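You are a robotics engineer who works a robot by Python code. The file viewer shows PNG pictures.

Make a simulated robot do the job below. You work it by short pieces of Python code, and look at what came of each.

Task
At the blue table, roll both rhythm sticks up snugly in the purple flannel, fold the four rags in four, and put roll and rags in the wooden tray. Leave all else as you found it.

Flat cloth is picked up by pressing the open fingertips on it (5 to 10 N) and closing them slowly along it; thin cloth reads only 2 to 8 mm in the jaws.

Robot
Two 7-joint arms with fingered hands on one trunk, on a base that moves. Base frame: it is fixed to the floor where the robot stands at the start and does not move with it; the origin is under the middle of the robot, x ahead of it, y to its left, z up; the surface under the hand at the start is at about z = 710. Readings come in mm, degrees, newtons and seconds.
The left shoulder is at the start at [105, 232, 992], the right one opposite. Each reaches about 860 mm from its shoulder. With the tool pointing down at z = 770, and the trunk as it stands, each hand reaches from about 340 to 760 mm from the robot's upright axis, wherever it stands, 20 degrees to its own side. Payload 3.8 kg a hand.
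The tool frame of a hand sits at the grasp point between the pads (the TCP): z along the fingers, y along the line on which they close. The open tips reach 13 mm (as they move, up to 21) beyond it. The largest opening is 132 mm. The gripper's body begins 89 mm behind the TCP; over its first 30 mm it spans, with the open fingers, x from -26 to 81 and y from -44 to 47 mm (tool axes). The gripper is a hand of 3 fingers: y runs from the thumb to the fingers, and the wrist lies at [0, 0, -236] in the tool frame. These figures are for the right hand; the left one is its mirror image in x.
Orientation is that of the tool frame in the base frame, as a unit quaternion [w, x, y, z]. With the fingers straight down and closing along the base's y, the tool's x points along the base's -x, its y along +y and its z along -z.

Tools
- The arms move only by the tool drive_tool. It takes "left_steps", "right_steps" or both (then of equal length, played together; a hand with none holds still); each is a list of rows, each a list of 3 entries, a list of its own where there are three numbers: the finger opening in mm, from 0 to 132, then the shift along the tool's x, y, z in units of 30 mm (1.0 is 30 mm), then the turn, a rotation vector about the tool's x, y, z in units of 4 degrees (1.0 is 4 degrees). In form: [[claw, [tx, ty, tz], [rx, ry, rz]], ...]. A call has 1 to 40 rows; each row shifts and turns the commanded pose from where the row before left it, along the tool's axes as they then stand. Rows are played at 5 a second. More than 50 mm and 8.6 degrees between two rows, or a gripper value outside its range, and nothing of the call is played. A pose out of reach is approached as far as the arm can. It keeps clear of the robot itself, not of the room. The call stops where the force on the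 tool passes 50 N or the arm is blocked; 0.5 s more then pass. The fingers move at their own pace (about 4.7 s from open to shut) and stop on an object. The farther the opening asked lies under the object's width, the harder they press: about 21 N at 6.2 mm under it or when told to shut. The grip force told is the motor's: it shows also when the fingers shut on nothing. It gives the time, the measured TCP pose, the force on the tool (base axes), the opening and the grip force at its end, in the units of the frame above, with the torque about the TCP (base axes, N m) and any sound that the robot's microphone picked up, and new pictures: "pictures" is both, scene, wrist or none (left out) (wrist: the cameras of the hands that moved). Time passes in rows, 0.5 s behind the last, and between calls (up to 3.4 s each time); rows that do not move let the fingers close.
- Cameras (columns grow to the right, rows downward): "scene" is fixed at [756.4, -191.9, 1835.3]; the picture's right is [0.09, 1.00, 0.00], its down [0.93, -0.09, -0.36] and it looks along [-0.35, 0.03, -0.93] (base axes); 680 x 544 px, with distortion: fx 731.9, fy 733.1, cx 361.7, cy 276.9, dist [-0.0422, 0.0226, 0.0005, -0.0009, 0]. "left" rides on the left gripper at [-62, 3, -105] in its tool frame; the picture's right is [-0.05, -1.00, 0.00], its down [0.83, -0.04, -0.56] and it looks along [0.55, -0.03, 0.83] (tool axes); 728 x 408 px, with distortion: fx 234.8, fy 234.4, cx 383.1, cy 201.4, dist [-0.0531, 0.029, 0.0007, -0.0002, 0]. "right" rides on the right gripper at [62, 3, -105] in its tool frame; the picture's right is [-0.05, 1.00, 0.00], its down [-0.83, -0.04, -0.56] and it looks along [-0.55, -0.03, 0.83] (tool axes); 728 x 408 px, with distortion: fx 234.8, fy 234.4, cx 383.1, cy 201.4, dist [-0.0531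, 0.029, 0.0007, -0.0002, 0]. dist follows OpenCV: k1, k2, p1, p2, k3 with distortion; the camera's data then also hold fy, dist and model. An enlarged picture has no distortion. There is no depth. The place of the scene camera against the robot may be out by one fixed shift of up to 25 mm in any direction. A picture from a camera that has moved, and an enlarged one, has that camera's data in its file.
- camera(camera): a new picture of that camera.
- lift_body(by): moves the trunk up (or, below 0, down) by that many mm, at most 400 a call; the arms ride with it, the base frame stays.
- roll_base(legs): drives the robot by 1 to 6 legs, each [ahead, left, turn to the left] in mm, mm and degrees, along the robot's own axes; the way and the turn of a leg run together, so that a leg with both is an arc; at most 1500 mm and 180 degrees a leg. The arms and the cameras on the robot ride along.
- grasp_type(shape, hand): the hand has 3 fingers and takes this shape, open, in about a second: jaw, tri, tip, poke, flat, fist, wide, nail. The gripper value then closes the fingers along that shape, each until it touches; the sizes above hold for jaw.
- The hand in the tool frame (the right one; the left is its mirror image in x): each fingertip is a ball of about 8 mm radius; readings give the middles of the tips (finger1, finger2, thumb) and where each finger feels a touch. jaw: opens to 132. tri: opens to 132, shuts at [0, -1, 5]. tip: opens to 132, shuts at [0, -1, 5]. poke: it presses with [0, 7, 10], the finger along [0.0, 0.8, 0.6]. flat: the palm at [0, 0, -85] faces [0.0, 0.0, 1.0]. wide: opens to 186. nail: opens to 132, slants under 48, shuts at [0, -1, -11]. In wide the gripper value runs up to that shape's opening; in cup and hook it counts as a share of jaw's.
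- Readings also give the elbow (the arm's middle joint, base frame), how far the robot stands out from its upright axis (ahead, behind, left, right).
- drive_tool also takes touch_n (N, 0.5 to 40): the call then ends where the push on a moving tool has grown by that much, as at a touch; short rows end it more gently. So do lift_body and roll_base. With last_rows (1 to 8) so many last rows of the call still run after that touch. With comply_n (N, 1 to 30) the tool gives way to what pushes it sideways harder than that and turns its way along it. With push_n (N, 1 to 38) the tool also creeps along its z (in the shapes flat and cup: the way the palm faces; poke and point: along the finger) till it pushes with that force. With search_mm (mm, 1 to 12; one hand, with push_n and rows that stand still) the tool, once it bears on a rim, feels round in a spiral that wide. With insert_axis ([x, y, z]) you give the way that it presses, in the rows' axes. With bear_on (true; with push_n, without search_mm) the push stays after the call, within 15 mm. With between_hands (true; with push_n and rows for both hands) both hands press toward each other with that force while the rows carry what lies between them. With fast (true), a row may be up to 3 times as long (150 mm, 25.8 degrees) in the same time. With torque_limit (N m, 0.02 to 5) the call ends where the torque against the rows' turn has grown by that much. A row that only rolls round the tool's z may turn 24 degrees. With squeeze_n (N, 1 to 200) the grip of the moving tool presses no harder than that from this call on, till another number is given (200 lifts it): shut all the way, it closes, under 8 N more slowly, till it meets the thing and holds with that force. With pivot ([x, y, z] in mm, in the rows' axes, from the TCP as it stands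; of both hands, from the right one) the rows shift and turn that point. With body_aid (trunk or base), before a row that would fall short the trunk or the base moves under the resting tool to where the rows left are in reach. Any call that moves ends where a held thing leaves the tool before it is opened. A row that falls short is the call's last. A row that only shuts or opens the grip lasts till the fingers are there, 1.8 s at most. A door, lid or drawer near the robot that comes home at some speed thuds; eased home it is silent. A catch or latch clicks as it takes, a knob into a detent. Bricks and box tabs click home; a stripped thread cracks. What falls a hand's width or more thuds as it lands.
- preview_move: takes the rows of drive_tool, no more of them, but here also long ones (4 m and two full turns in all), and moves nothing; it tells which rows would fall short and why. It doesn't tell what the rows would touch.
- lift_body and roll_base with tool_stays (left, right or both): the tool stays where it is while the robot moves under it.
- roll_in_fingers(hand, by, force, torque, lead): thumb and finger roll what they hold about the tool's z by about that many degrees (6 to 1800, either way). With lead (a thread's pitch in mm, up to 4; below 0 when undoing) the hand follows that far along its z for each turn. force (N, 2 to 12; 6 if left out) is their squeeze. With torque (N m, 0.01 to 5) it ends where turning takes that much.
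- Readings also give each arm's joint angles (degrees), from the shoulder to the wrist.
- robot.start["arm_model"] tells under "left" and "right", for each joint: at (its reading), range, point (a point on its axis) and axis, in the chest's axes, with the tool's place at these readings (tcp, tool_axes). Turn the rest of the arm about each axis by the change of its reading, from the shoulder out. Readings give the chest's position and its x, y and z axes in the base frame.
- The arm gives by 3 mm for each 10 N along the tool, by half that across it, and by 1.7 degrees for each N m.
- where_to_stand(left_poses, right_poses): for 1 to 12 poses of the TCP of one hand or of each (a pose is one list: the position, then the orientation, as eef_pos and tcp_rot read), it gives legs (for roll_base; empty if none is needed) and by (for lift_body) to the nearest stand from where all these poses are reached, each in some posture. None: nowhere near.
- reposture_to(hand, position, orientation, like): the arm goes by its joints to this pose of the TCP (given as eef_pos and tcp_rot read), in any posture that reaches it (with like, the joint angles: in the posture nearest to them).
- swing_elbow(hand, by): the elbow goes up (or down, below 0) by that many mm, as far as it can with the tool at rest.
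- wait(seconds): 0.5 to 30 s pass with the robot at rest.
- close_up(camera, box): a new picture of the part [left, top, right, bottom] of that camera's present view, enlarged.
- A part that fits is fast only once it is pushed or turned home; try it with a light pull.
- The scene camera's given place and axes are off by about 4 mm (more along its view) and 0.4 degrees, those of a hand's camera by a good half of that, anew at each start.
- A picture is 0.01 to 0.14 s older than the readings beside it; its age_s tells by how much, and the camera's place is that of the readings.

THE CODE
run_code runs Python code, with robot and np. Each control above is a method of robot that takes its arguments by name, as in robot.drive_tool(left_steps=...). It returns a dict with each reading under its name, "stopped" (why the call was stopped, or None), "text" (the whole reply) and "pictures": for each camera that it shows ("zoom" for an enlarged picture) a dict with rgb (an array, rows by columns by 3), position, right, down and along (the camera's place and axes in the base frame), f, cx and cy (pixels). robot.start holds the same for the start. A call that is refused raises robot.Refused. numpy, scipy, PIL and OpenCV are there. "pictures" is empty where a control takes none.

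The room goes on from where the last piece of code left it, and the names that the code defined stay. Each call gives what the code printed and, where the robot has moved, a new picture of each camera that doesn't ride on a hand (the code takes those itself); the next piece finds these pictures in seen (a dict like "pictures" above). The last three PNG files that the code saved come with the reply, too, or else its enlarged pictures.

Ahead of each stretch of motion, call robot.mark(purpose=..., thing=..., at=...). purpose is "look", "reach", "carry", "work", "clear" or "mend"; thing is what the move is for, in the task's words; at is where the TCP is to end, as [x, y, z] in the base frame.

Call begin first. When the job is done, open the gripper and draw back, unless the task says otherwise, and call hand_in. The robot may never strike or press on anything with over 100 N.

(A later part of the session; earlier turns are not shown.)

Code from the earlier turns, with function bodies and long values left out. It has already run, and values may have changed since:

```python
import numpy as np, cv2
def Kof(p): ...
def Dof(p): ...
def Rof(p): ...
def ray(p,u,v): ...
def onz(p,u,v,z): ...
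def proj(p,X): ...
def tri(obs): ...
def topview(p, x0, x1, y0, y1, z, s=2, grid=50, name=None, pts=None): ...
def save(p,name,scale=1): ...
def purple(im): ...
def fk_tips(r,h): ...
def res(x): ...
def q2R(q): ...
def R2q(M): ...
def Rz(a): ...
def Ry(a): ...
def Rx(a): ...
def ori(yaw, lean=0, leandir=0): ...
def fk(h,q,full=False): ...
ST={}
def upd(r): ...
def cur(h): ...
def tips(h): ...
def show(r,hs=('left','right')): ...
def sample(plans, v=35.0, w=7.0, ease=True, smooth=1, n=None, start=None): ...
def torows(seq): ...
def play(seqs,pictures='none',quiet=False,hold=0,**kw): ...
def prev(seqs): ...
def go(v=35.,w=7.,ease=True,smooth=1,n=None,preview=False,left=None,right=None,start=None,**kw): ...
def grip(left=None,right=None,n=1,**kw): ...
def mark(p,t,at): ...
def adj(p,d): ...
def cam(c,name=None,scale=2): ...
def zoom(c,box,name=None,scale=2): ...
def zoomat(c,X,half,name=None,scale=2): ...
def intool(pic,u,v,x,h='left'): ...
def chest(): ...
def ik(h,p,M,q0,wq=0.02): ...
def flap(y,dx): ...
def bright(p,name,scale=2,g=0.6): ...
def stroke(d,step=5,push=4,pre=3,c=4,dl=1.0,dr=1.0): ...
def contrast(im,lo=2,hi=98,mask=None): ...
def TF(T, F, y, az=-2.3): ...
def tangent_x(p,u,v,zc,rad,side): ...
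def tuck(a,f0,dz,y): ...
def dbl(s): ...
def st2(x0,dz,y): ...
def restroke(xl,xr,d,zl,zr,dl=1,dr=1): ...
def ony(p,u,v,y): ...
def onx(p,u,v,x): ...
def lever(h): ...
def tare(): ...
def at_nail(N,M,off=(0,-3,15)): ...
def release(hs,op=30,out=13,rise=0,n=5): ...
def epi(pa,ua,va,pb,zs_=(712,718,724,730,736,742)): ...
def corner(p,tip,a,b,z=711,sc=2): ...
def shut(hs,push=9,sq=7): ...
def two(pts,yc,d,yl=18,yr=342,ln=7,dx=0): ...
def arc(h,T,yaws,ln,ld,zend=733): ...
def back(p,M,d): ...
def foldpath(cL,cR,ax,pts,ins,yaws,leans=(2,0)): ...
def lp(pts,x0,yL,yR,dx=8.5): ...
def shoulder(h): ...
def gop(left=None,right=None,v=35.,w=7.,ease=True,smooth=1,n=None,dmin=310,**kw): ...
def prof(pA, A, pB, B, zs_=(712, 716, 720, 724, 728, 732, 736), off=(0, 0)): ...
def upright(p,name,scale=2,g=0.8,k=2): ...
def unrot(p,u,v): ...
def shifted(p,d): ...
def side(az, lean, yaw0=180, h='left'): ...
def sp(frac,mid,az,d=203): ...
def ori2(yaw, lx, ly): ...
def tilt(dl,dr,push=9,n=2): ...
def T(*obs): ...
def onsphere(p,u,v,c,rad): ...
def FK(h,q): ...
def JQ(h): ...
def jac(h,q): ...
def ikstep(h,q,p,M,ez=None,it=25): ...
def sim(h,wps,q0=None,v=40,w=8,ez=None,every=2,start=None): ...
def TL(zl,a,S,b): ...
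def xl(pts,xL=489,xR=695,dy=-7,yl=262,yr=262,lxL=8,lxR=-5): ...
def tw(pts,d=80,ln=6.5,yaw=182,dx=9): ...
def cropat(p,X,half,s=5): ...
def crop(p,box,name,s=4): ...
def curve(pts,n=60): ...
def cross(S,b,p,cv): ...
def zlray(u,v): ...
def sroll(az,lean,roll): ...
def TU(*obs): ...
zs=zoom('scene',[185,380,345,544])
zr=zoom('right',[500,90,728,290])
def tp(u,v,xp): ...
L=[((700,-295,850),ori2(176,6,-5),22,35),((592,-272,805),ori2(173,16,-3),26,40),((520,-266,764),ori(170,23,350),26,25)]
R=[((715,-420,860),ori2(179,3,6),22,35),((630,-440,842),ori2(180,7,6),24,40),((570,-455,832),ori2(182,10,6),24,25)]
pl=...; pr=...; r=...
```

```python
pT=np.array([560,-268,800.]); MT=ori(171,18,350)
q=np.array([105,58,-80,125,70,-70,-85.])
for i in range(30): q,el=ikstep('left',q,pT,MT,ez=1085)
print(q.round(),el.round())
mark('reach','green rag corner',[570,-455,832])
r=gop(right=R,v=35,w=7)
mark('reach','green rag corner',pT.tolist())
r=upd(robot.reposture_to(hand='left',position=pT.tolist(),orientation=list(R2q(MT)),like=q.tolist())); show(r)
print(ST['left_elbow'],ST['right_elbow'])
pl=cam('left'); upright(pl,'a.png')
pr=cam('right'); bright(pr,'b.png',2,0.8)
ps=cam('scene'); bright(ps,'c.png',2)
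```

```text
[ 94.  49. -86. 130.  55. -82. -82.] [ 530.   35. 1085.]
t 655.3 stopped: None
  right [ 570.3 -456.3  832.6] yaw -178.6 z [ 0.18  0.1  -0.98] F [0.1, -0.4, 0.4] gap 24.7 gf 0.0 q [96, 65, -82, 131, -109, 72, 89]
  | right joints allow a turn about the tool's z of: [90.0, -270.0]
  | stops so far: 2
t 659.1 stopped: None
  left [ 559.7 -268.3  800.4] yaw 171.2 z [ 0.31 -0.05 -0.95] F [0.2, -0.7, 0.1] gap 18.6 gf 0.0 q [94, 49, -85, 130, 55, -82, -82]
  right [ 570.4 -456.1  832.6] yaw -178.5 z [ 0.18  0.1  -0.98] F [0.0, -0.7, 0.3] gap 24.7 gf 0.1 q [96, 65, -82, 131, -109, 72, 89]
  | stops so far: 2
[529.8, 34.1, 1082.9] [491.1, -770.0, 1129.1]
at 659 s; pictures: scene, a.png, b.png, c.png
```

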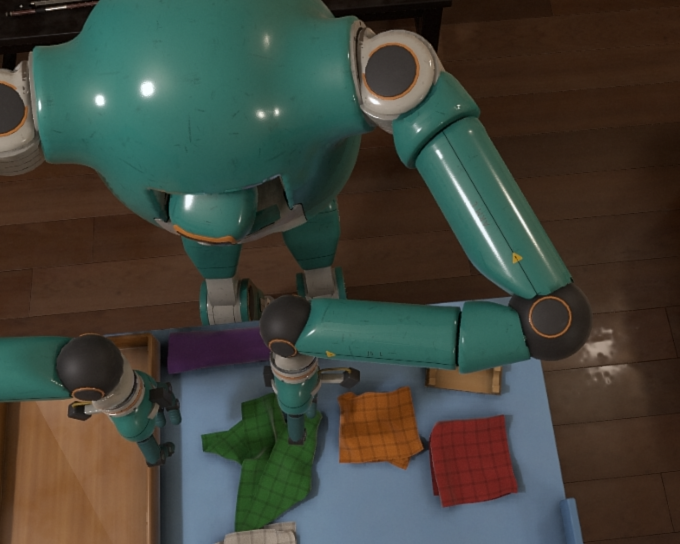

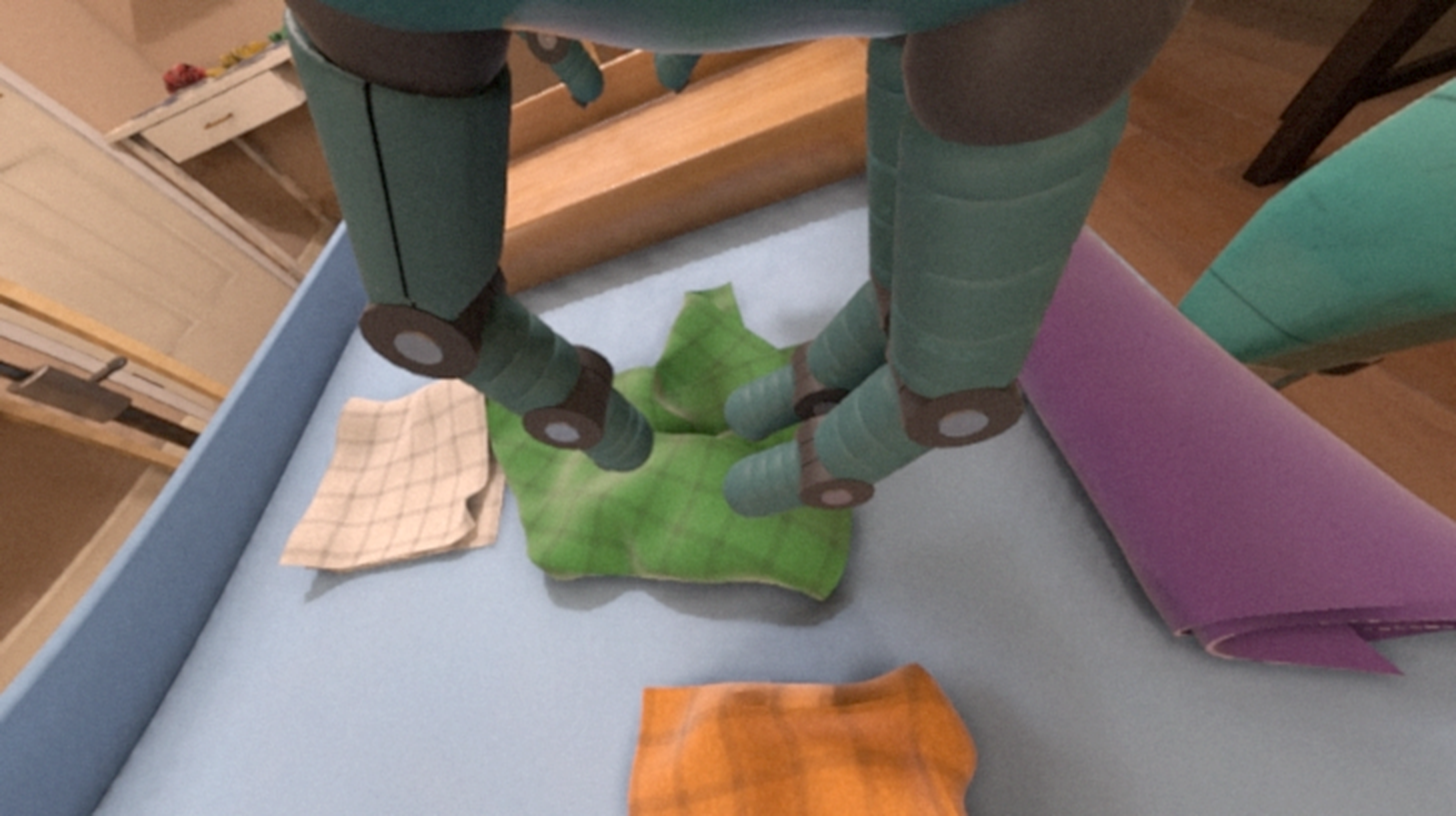

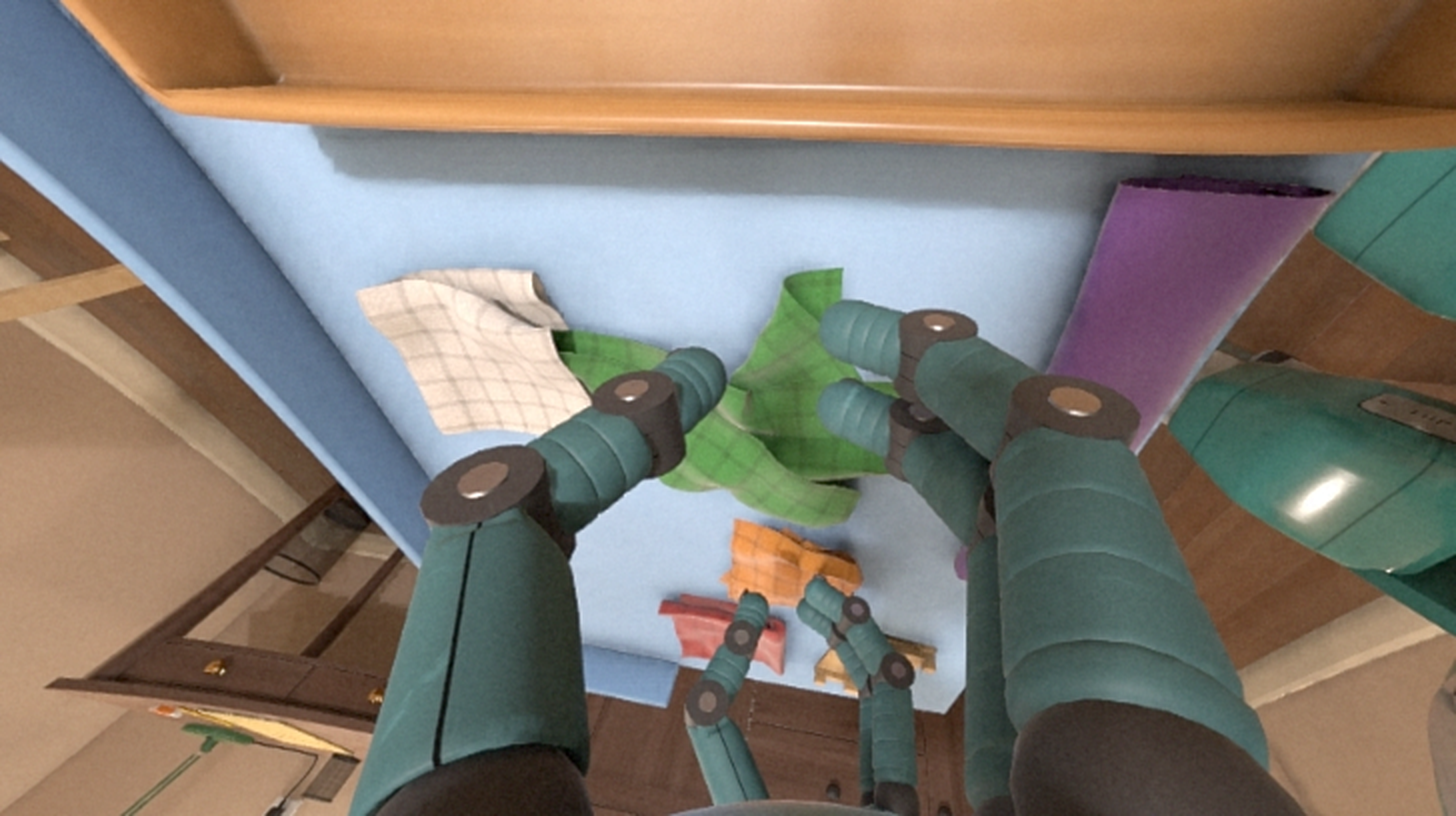

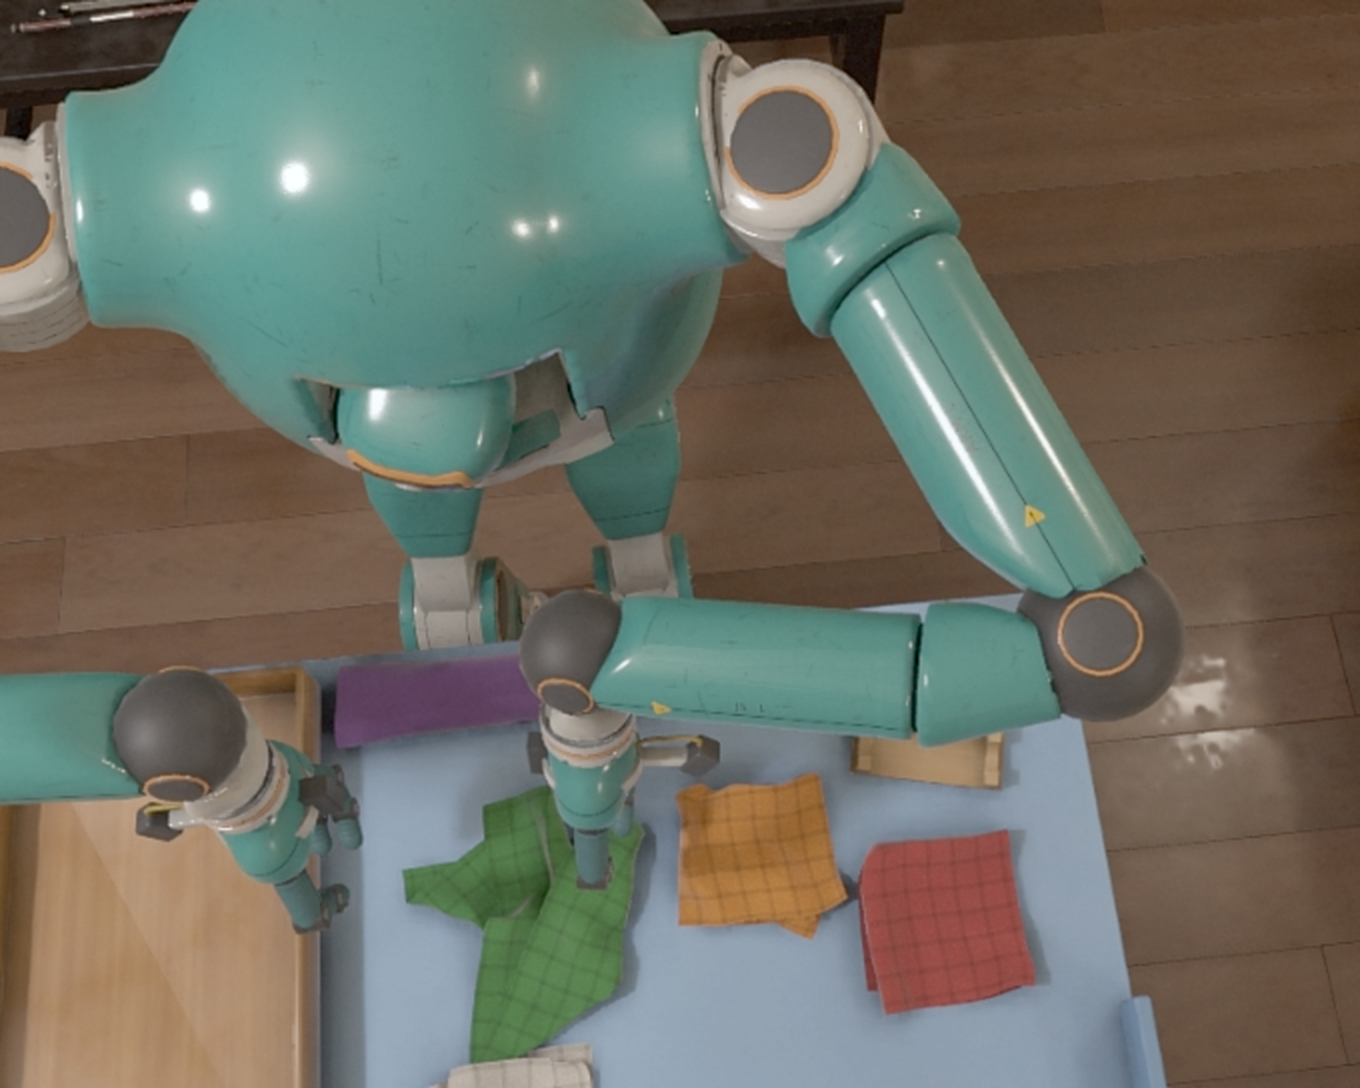

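```python
z1=zoom('right',[370,120,470,200]); bright(z1,'a.png',2,0.7)
z2=zoom('right',[370,210,470,280]); bright(z2,'b.png',2,0.7)
z3=zoom('right',[220,120,330,200]); bright(z3,'c.png',2,0.7)
```

```text
at 659 s; pictures: a.png, b.png, c.png
```

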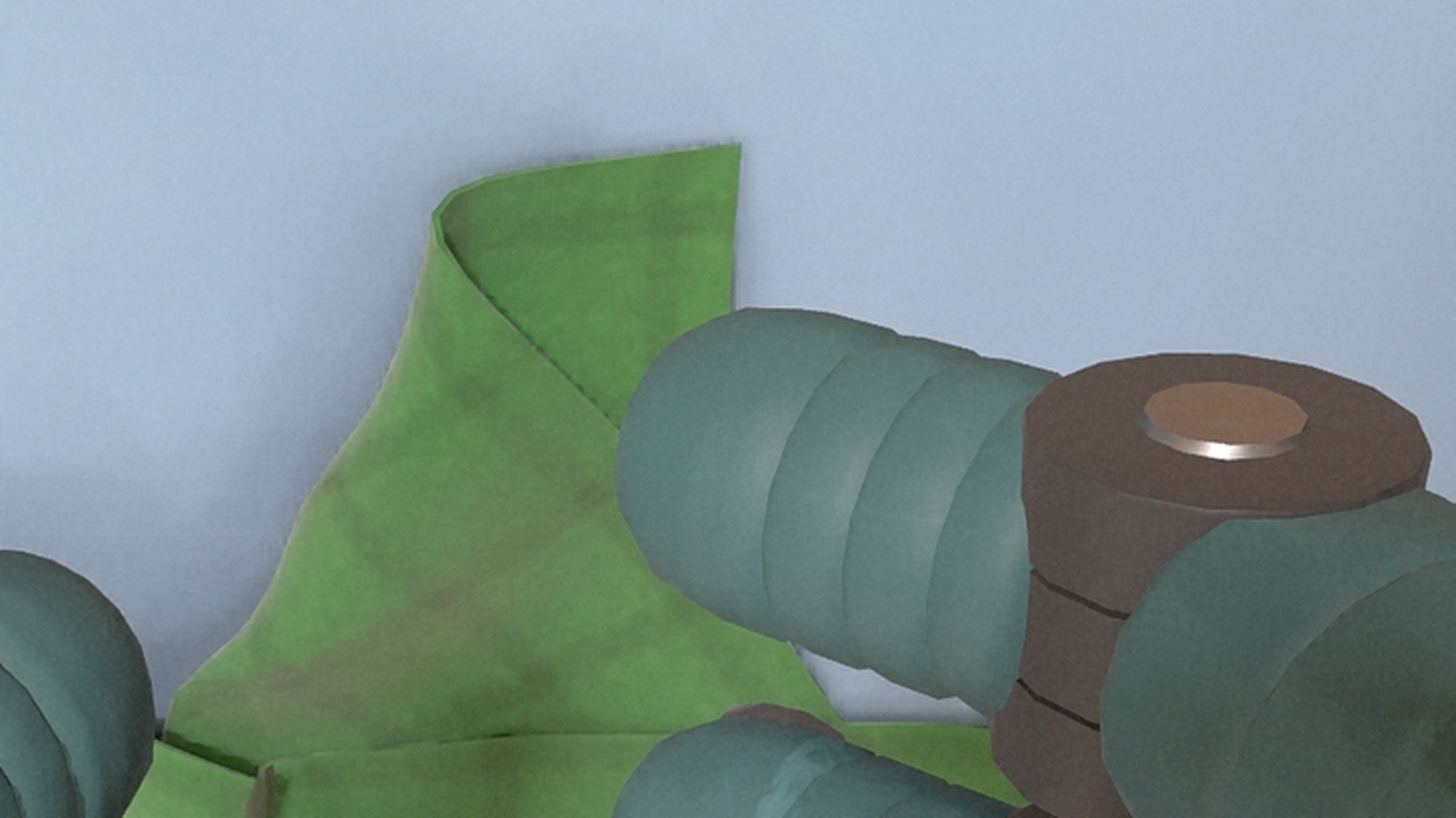

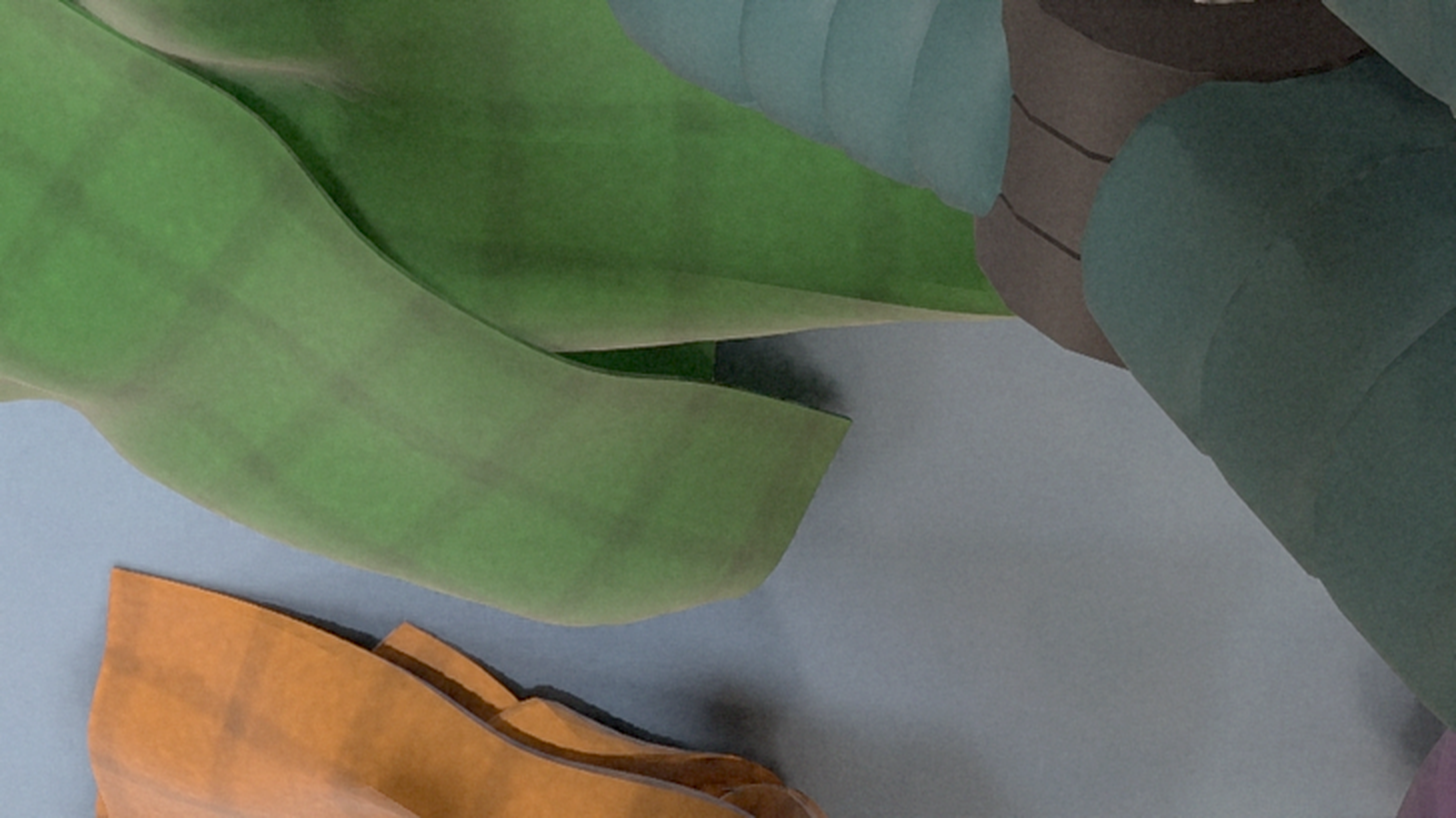

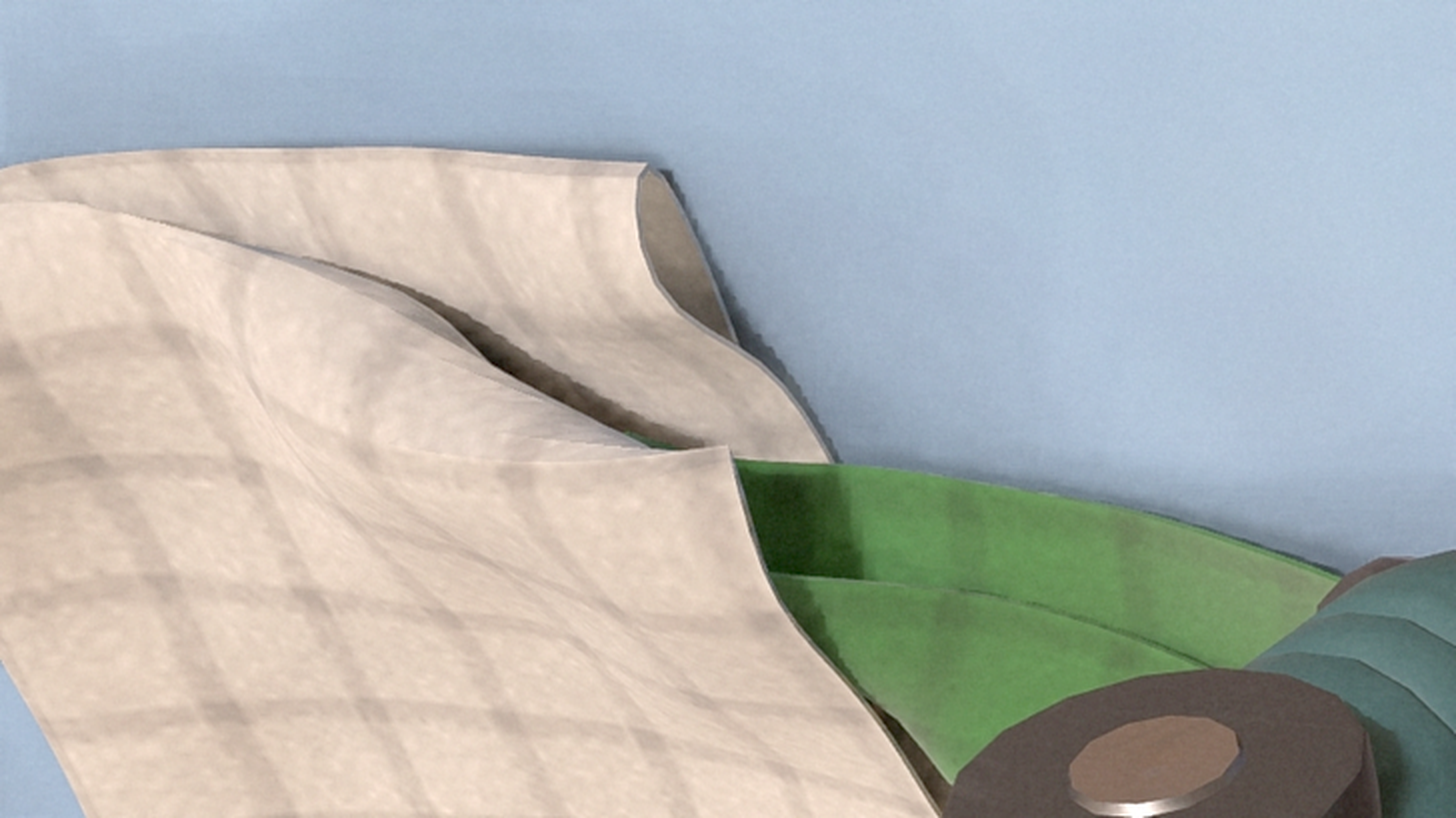

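```python
z2s=shifted(z2,[-7,8,0]); zrs=shifted(zr,[-7,8,0])
print('B',T((zs,915,180),(z2s,850,420)),T((zs,915,180),(zrs,1098,578)),T((z2,850,420),(zr,1098,578)))
print('edge',T((zs,1000,190),(z2s,768,582)),T((zs,1020,200),(z2s,755,592)))
print('loop',tri([(zs,1058/2,240/2),(pl,*unrot(pl,824,598))]))
print('edge L',tri([(zs,985/2,185/2),(pl,*unrot(pl,850,548))]))
zl=zoom('left',[280,90,380,170]); upright(zl,'a.png',g=0.7)
```

```text
B (array([ 523.7, -271.4,  716.3]), [0.6, 0.6]) (array([ 523.7, -273.1,  721.4]), [2.5, 2.5]) (array([ 530.8, -284.7,  722. ]), [0.8, 0.8])
edge (array([ 530.5, -251.5,  725.8]), [0.0, 0.0]) (array([ 532.4, -247.1,  724.1]), [0.6, 0.6])
loop (array([ 540.16587415, -241.03651179,  715.86614605]), [2.0, 2.0])
edge L (array([ 526.69509444, -255.83575763,  721.3165434 ]), [1.6, 1.6])
at 659 s; pictures: a.png
```

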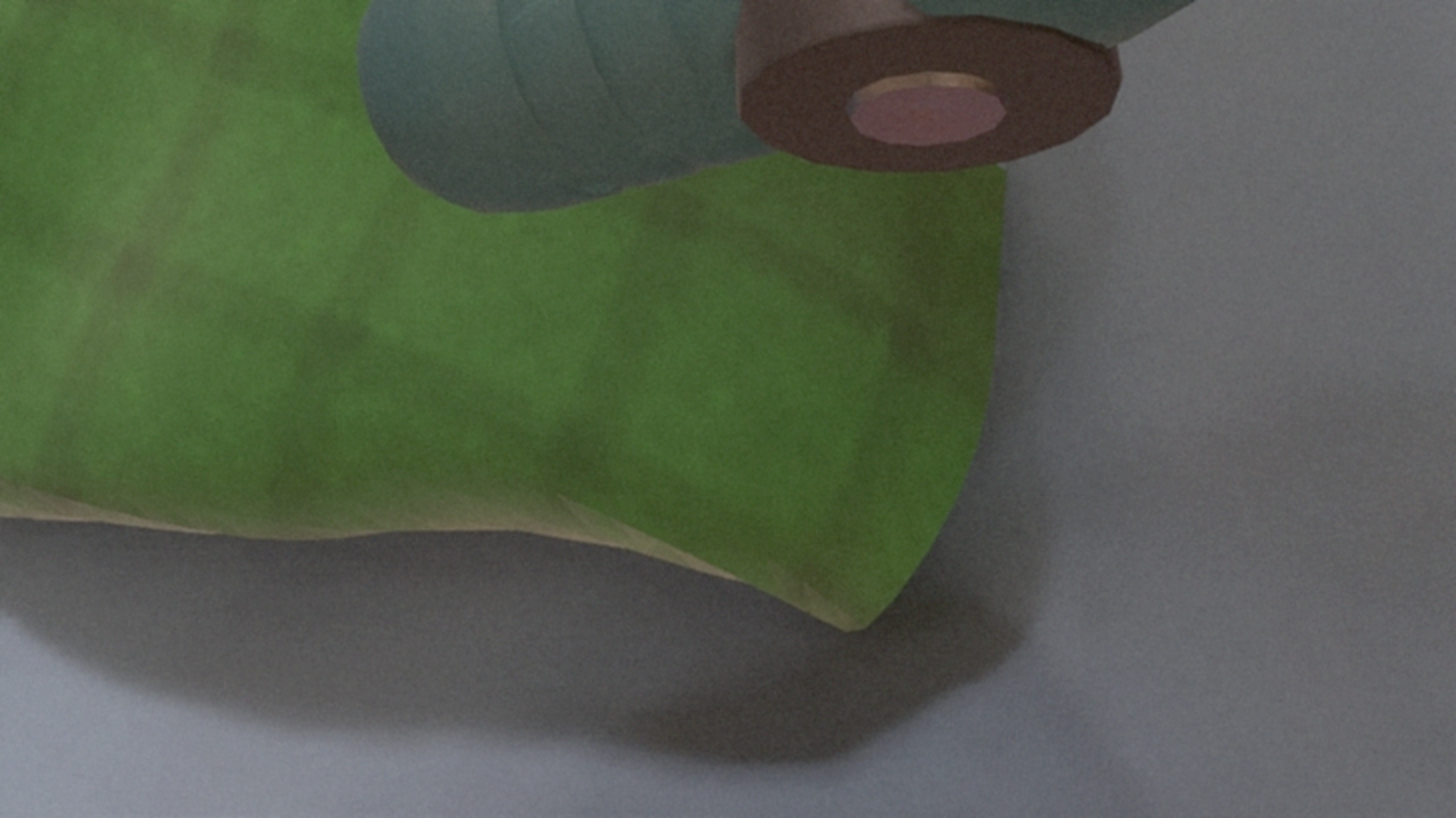

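```python
print(tri([(zs,915/2,180/2),(zl,*unrot(zl,1005,170))]))
B=np.array([524,-272,0.]); u=np.array([.375,.927,0]); w_=np.array([.927,-.375,0])
MB=ori(158,28,338)
p0=B+10*u-4*w_+[0,0,733]
L=[((528,-262,768),ori(163,24,343),26,22),(p0,MB,26,12)]
sim('left',L,every=2)
mark('reach','green rag corner',p0.tolist())
r=gop(left=L,v=20,w=5,touch_n=6)
print(tips('left'),ST['left_elbow'])
pl=cam('left'); upright(pl,'a.png')
zl=zoom('left',[300,130,460,230]); upright(zl,'b.png',g=0.7)
z2=zoomat('right',np.array([530,-275,725.]),45); bright(z2,'c.png',2,0.7)
```

```text
(array([ 522.49264239, -272.10090141,  717.89815804]), [2.2, 2.2])
0 [ 94  49 -85 130  55 -82 -82] elbow [ 530.   34. 1083.] margin 13 j 4
2 [ 91  49 -89 135  45 -82 -81] elbow [ 525.   41. 1066.] margin 8 j 4
4 [ 88  49 -94 137  34 -81 -82] elbow [ 517.   47. 1046.] margin 6 j 4
6 [ 85  49 -97 136  26 -79 -83] elbow [ 510.   52. 1033.] margin 7 j 4
7 [ 84  49 -98 136  24 -78 -83] elbow [ 508.   53. 1029.] margin 8 j 4
t 662.7 stopped: None
  left [ 523.5 -260.9  732.6] yaw 158.0 z [ 0.43 -0.17 -0.89] F [0.2, -0.8, 0.2] gap 26.2 gf 0.1 q [84, 49, -98, 136, 25, -78, -84]
  | left joints allow a turn about the tool's z of: [150.0, -280.0]
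  | stops so far: 2
[[ 512.72025166 -243.57645423  717.98008933]
 [ 502.99728372 -265.96669659  718.71557668]
 [ 542.80405657 -269.24145544  739.24255381]] [508.1, 53.0, 1028.0]
at 663 s; pictures: scene, a.png, b.png, c.png
```

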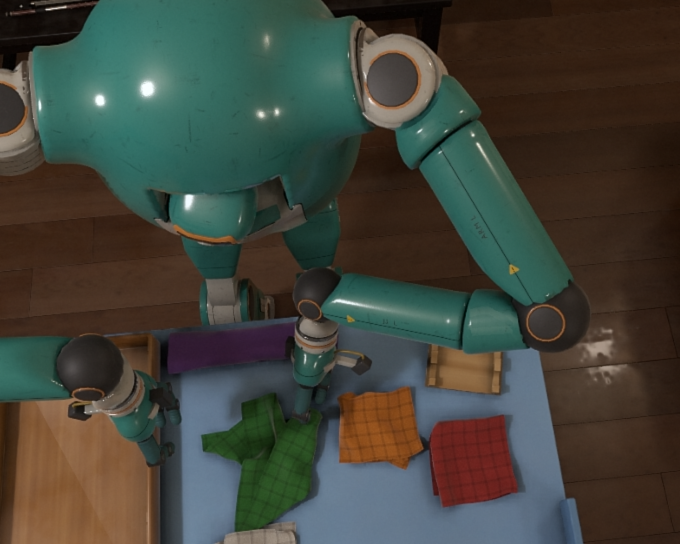

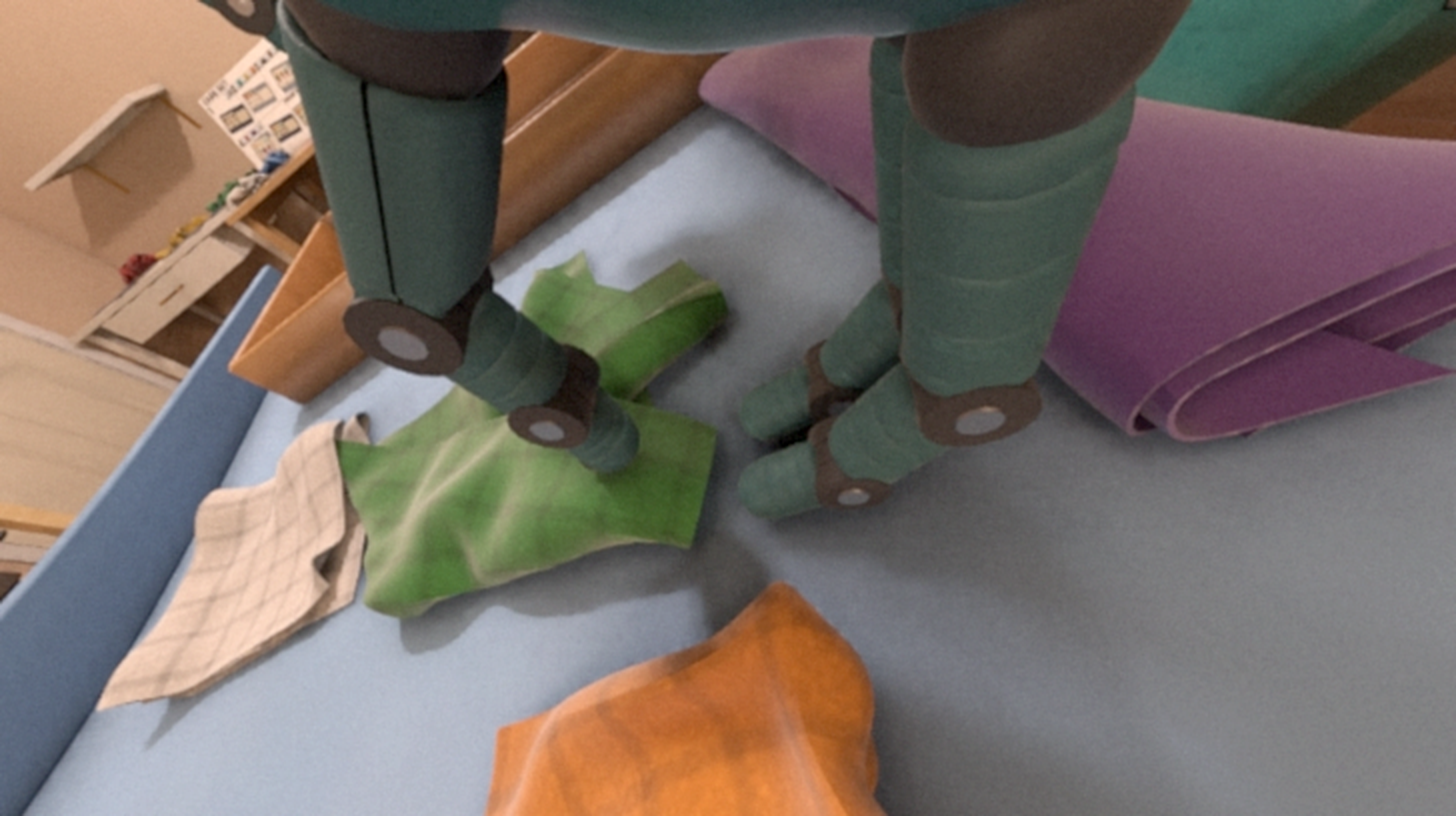

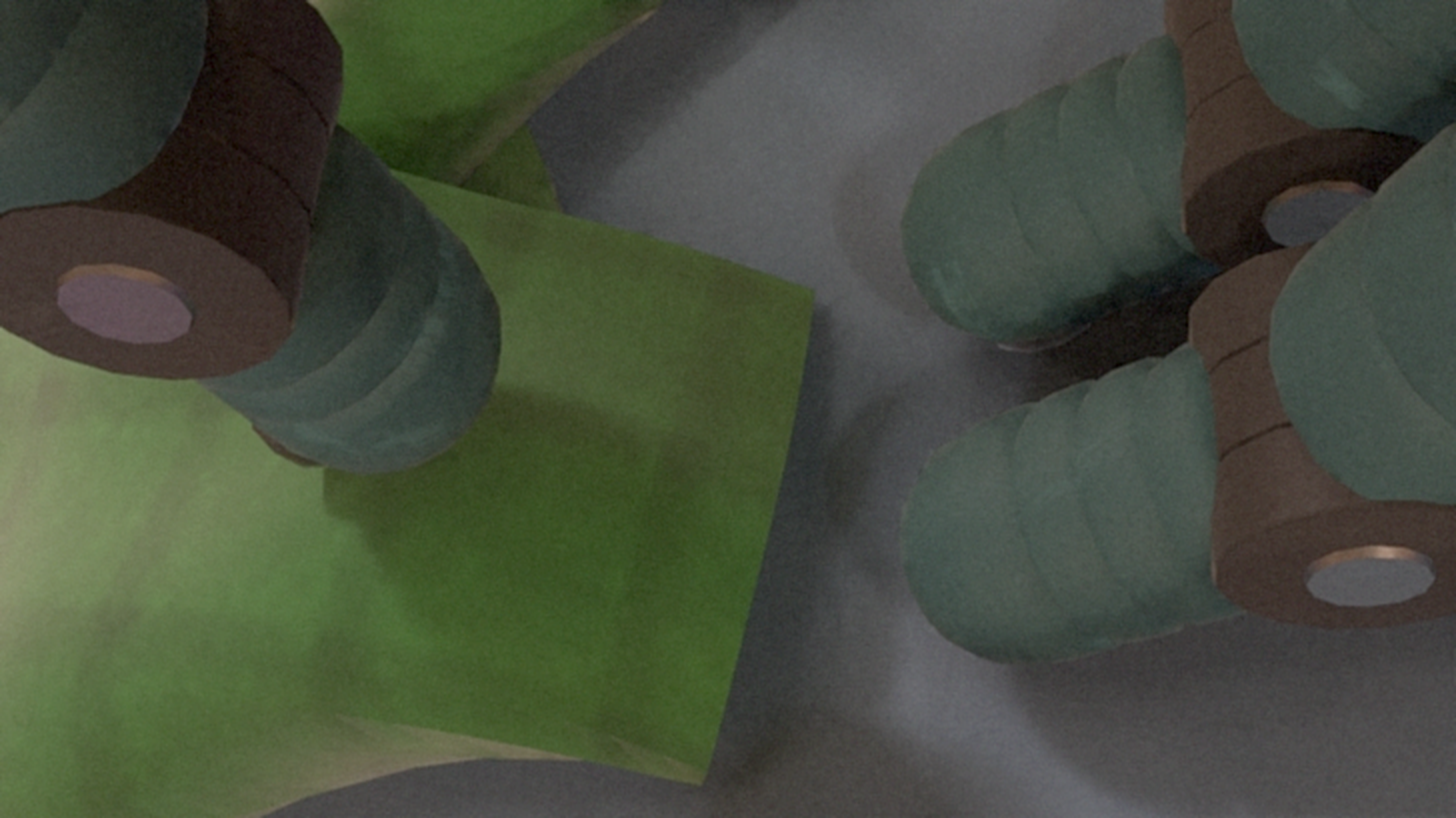

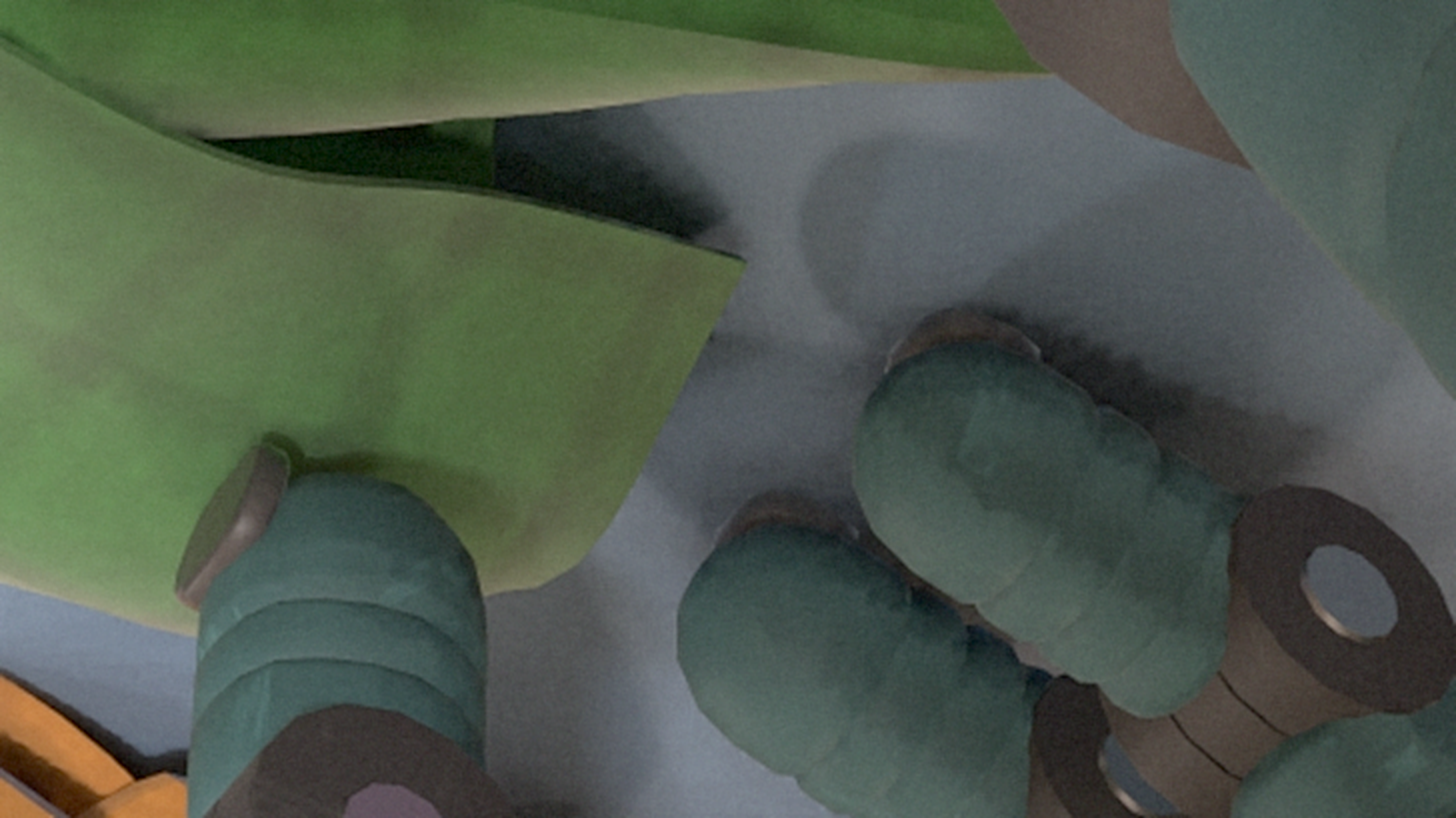

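```python
z2s=shifted(z2,[-7,8,0])
print('B',TL(zl,(812,290),zs,(915,180)),TL(zl,(812,290),z2s,(746,260)))
# fingertip check for the right camera's offset
tp_=tips('left'); print([np.round(np.array(proj(z2s,t))*2) for t in tp_])
print('edge',TL(zl,(765,540),zs,(990,186)),TL(zl,(765,540),z2s,(625,505)))
print('edge2',TL(zl,(740,650),zs,(1015,197)),TL(zl,(740,650),z2s,(595,550)))
```

```text
B (array([ 521.9, -272.6,  714.3]), [2.2, 2.2]) (array([ 521.3, -272.1,  716.4]), [1.6, 1.6])
[array([[857., 571.]]), array([[1056.,  385.]]), array([[403., 539.]])]
edge (array([ 528.6, -253.7,  719.6]), [0.6, 0.6]) (array([ 528.6, -252. ,  721.4]), [0.1, 0.1])
edge2 (array([ 532.3, -247.6,  720. ]), [1.2, 1.2]) (array([ 531.4, -246. ,  721.3]), [1.3, 1.3])
at 663 s; pictures: none, as the robot has not moved
```

```python
p1=B+9*u+13*w_+[0,0,731.8]
mark('reach','green rag corner',p1.tolist())
r=gop(left=[(B+9.5*u-1*w_+[0,0,731.8],MB,26),(p1,MB,26)],v=5,w=5,touch_n=6)
print(tips('left'))
zl=zoom('left',[300,130,460,230]); upright(zl,'b.png',g=0.7)
z2=zoomat('right',np.array([535,-275,725.]),45); bright(z2,'c.png',2,0.7)
```

```text
t 664.1 stopped: None
  left [ 539.7 -268.4  732.1] yaw 158.1 z [ 0.44 -0.18 -0.88] F [-0.1, -0.6, 0.3] gap 26.3 gf 0.1 q [85, 48, -97, 133, 26, -76, -85]
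  | left joints allow a turn about the tool's z of: [150.0, -280.0]
  | stops so far: 2
[[ 529.00868903 -251.19791426  717.27319604]
 [ 519.2752435  -273.57881701  718.14223598]
 [ 558.96350531 -276.68970819  738.92261689]]
at 664 s; pictures: scene, b.png, c.png
```

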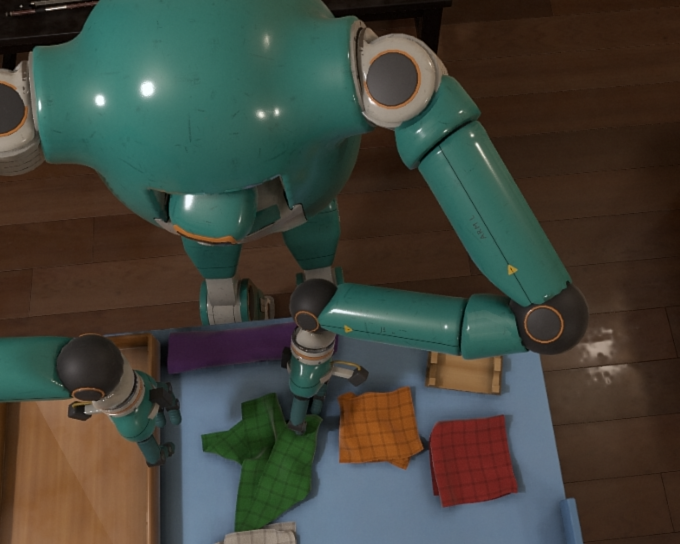

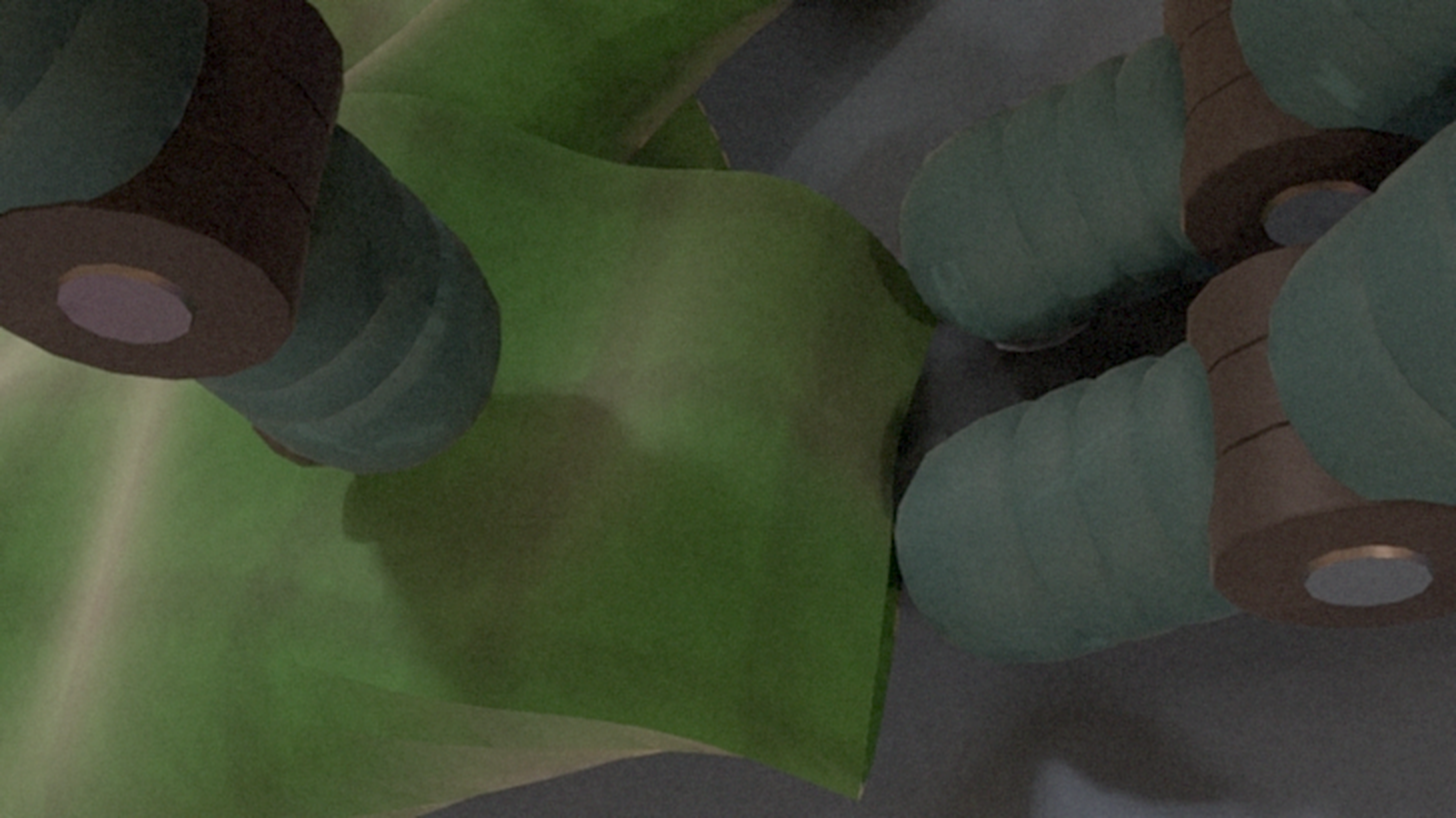

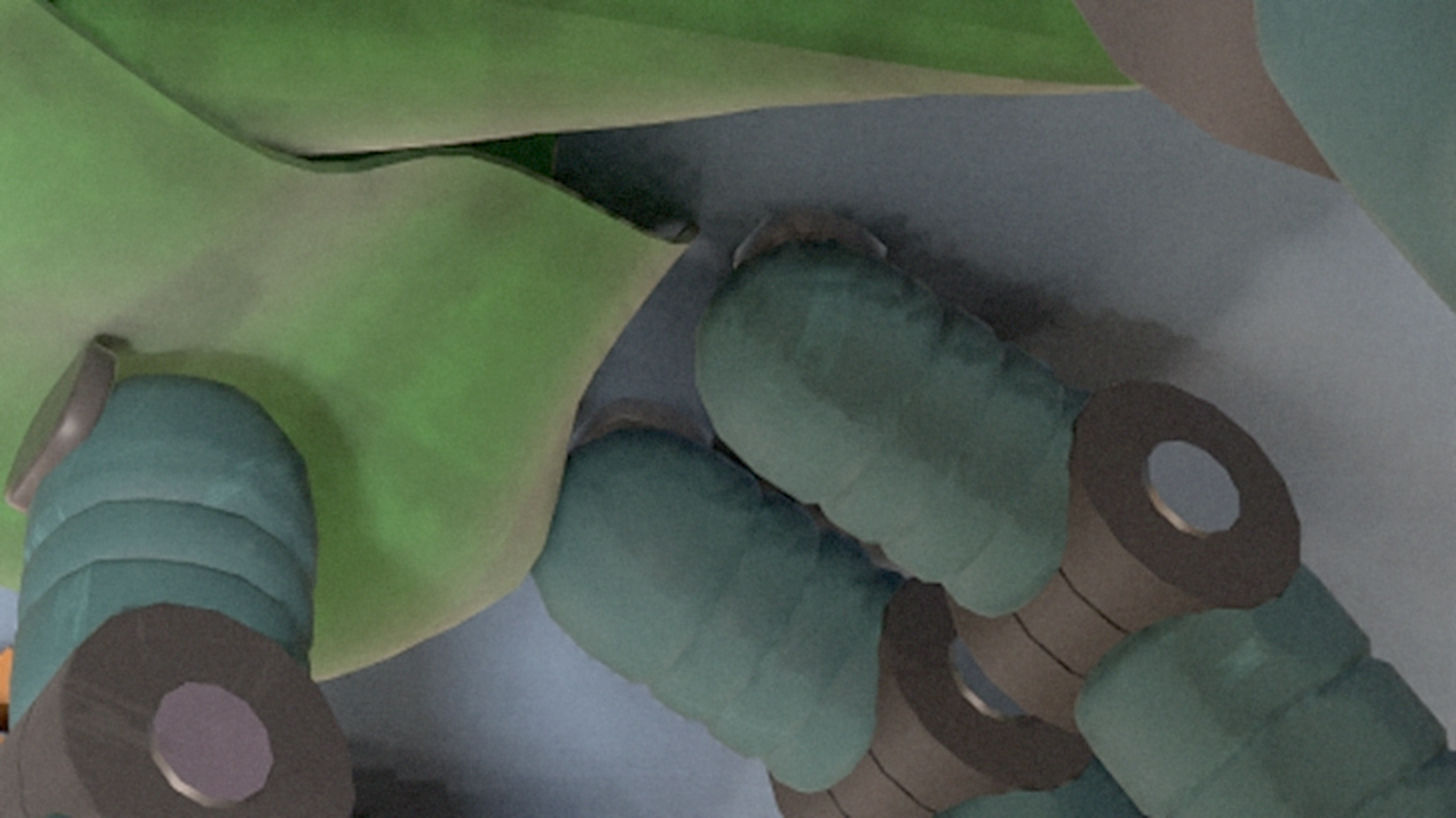

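```python
p2=B+9*u+20*w_+[0,0,744]
mark('reach','green rag corner',p2.tolist())
r=gop(left=[(p2,ori(158,31,338),26)],v=3.5,w=5)
print(tips('left'))
zl=zoom('left',[300,130,460,230]); upright(zl,'b.png',g=0.7)
z2=zoomat('right',np.array([540,-275,730.]),45); bright(z2,'c.png',2,0.7)
```

```text
t 665.3 stopped: None
  left [ 546.8 -271.2  743.9] yaw 158.0 z [ 0.48 -0.19 -0.86] F [0.2, -0.8, 0.1] gap 26.3 gf 0.0 q [85, 48, -96, 134, 24, -78, -84]
  | left joints allow a turn about the tool's z of: [150.0, -270.0]
  | stops so far: 2
[[ 536.81287921 -254.20679801  728.35849092]
 [ 527.0475127  -276.57912509  729.07723849]
 [ 565.72384813 -279.38574065  751.72506371]]
at 665 s; pictures: scene, b.png, c.png
```

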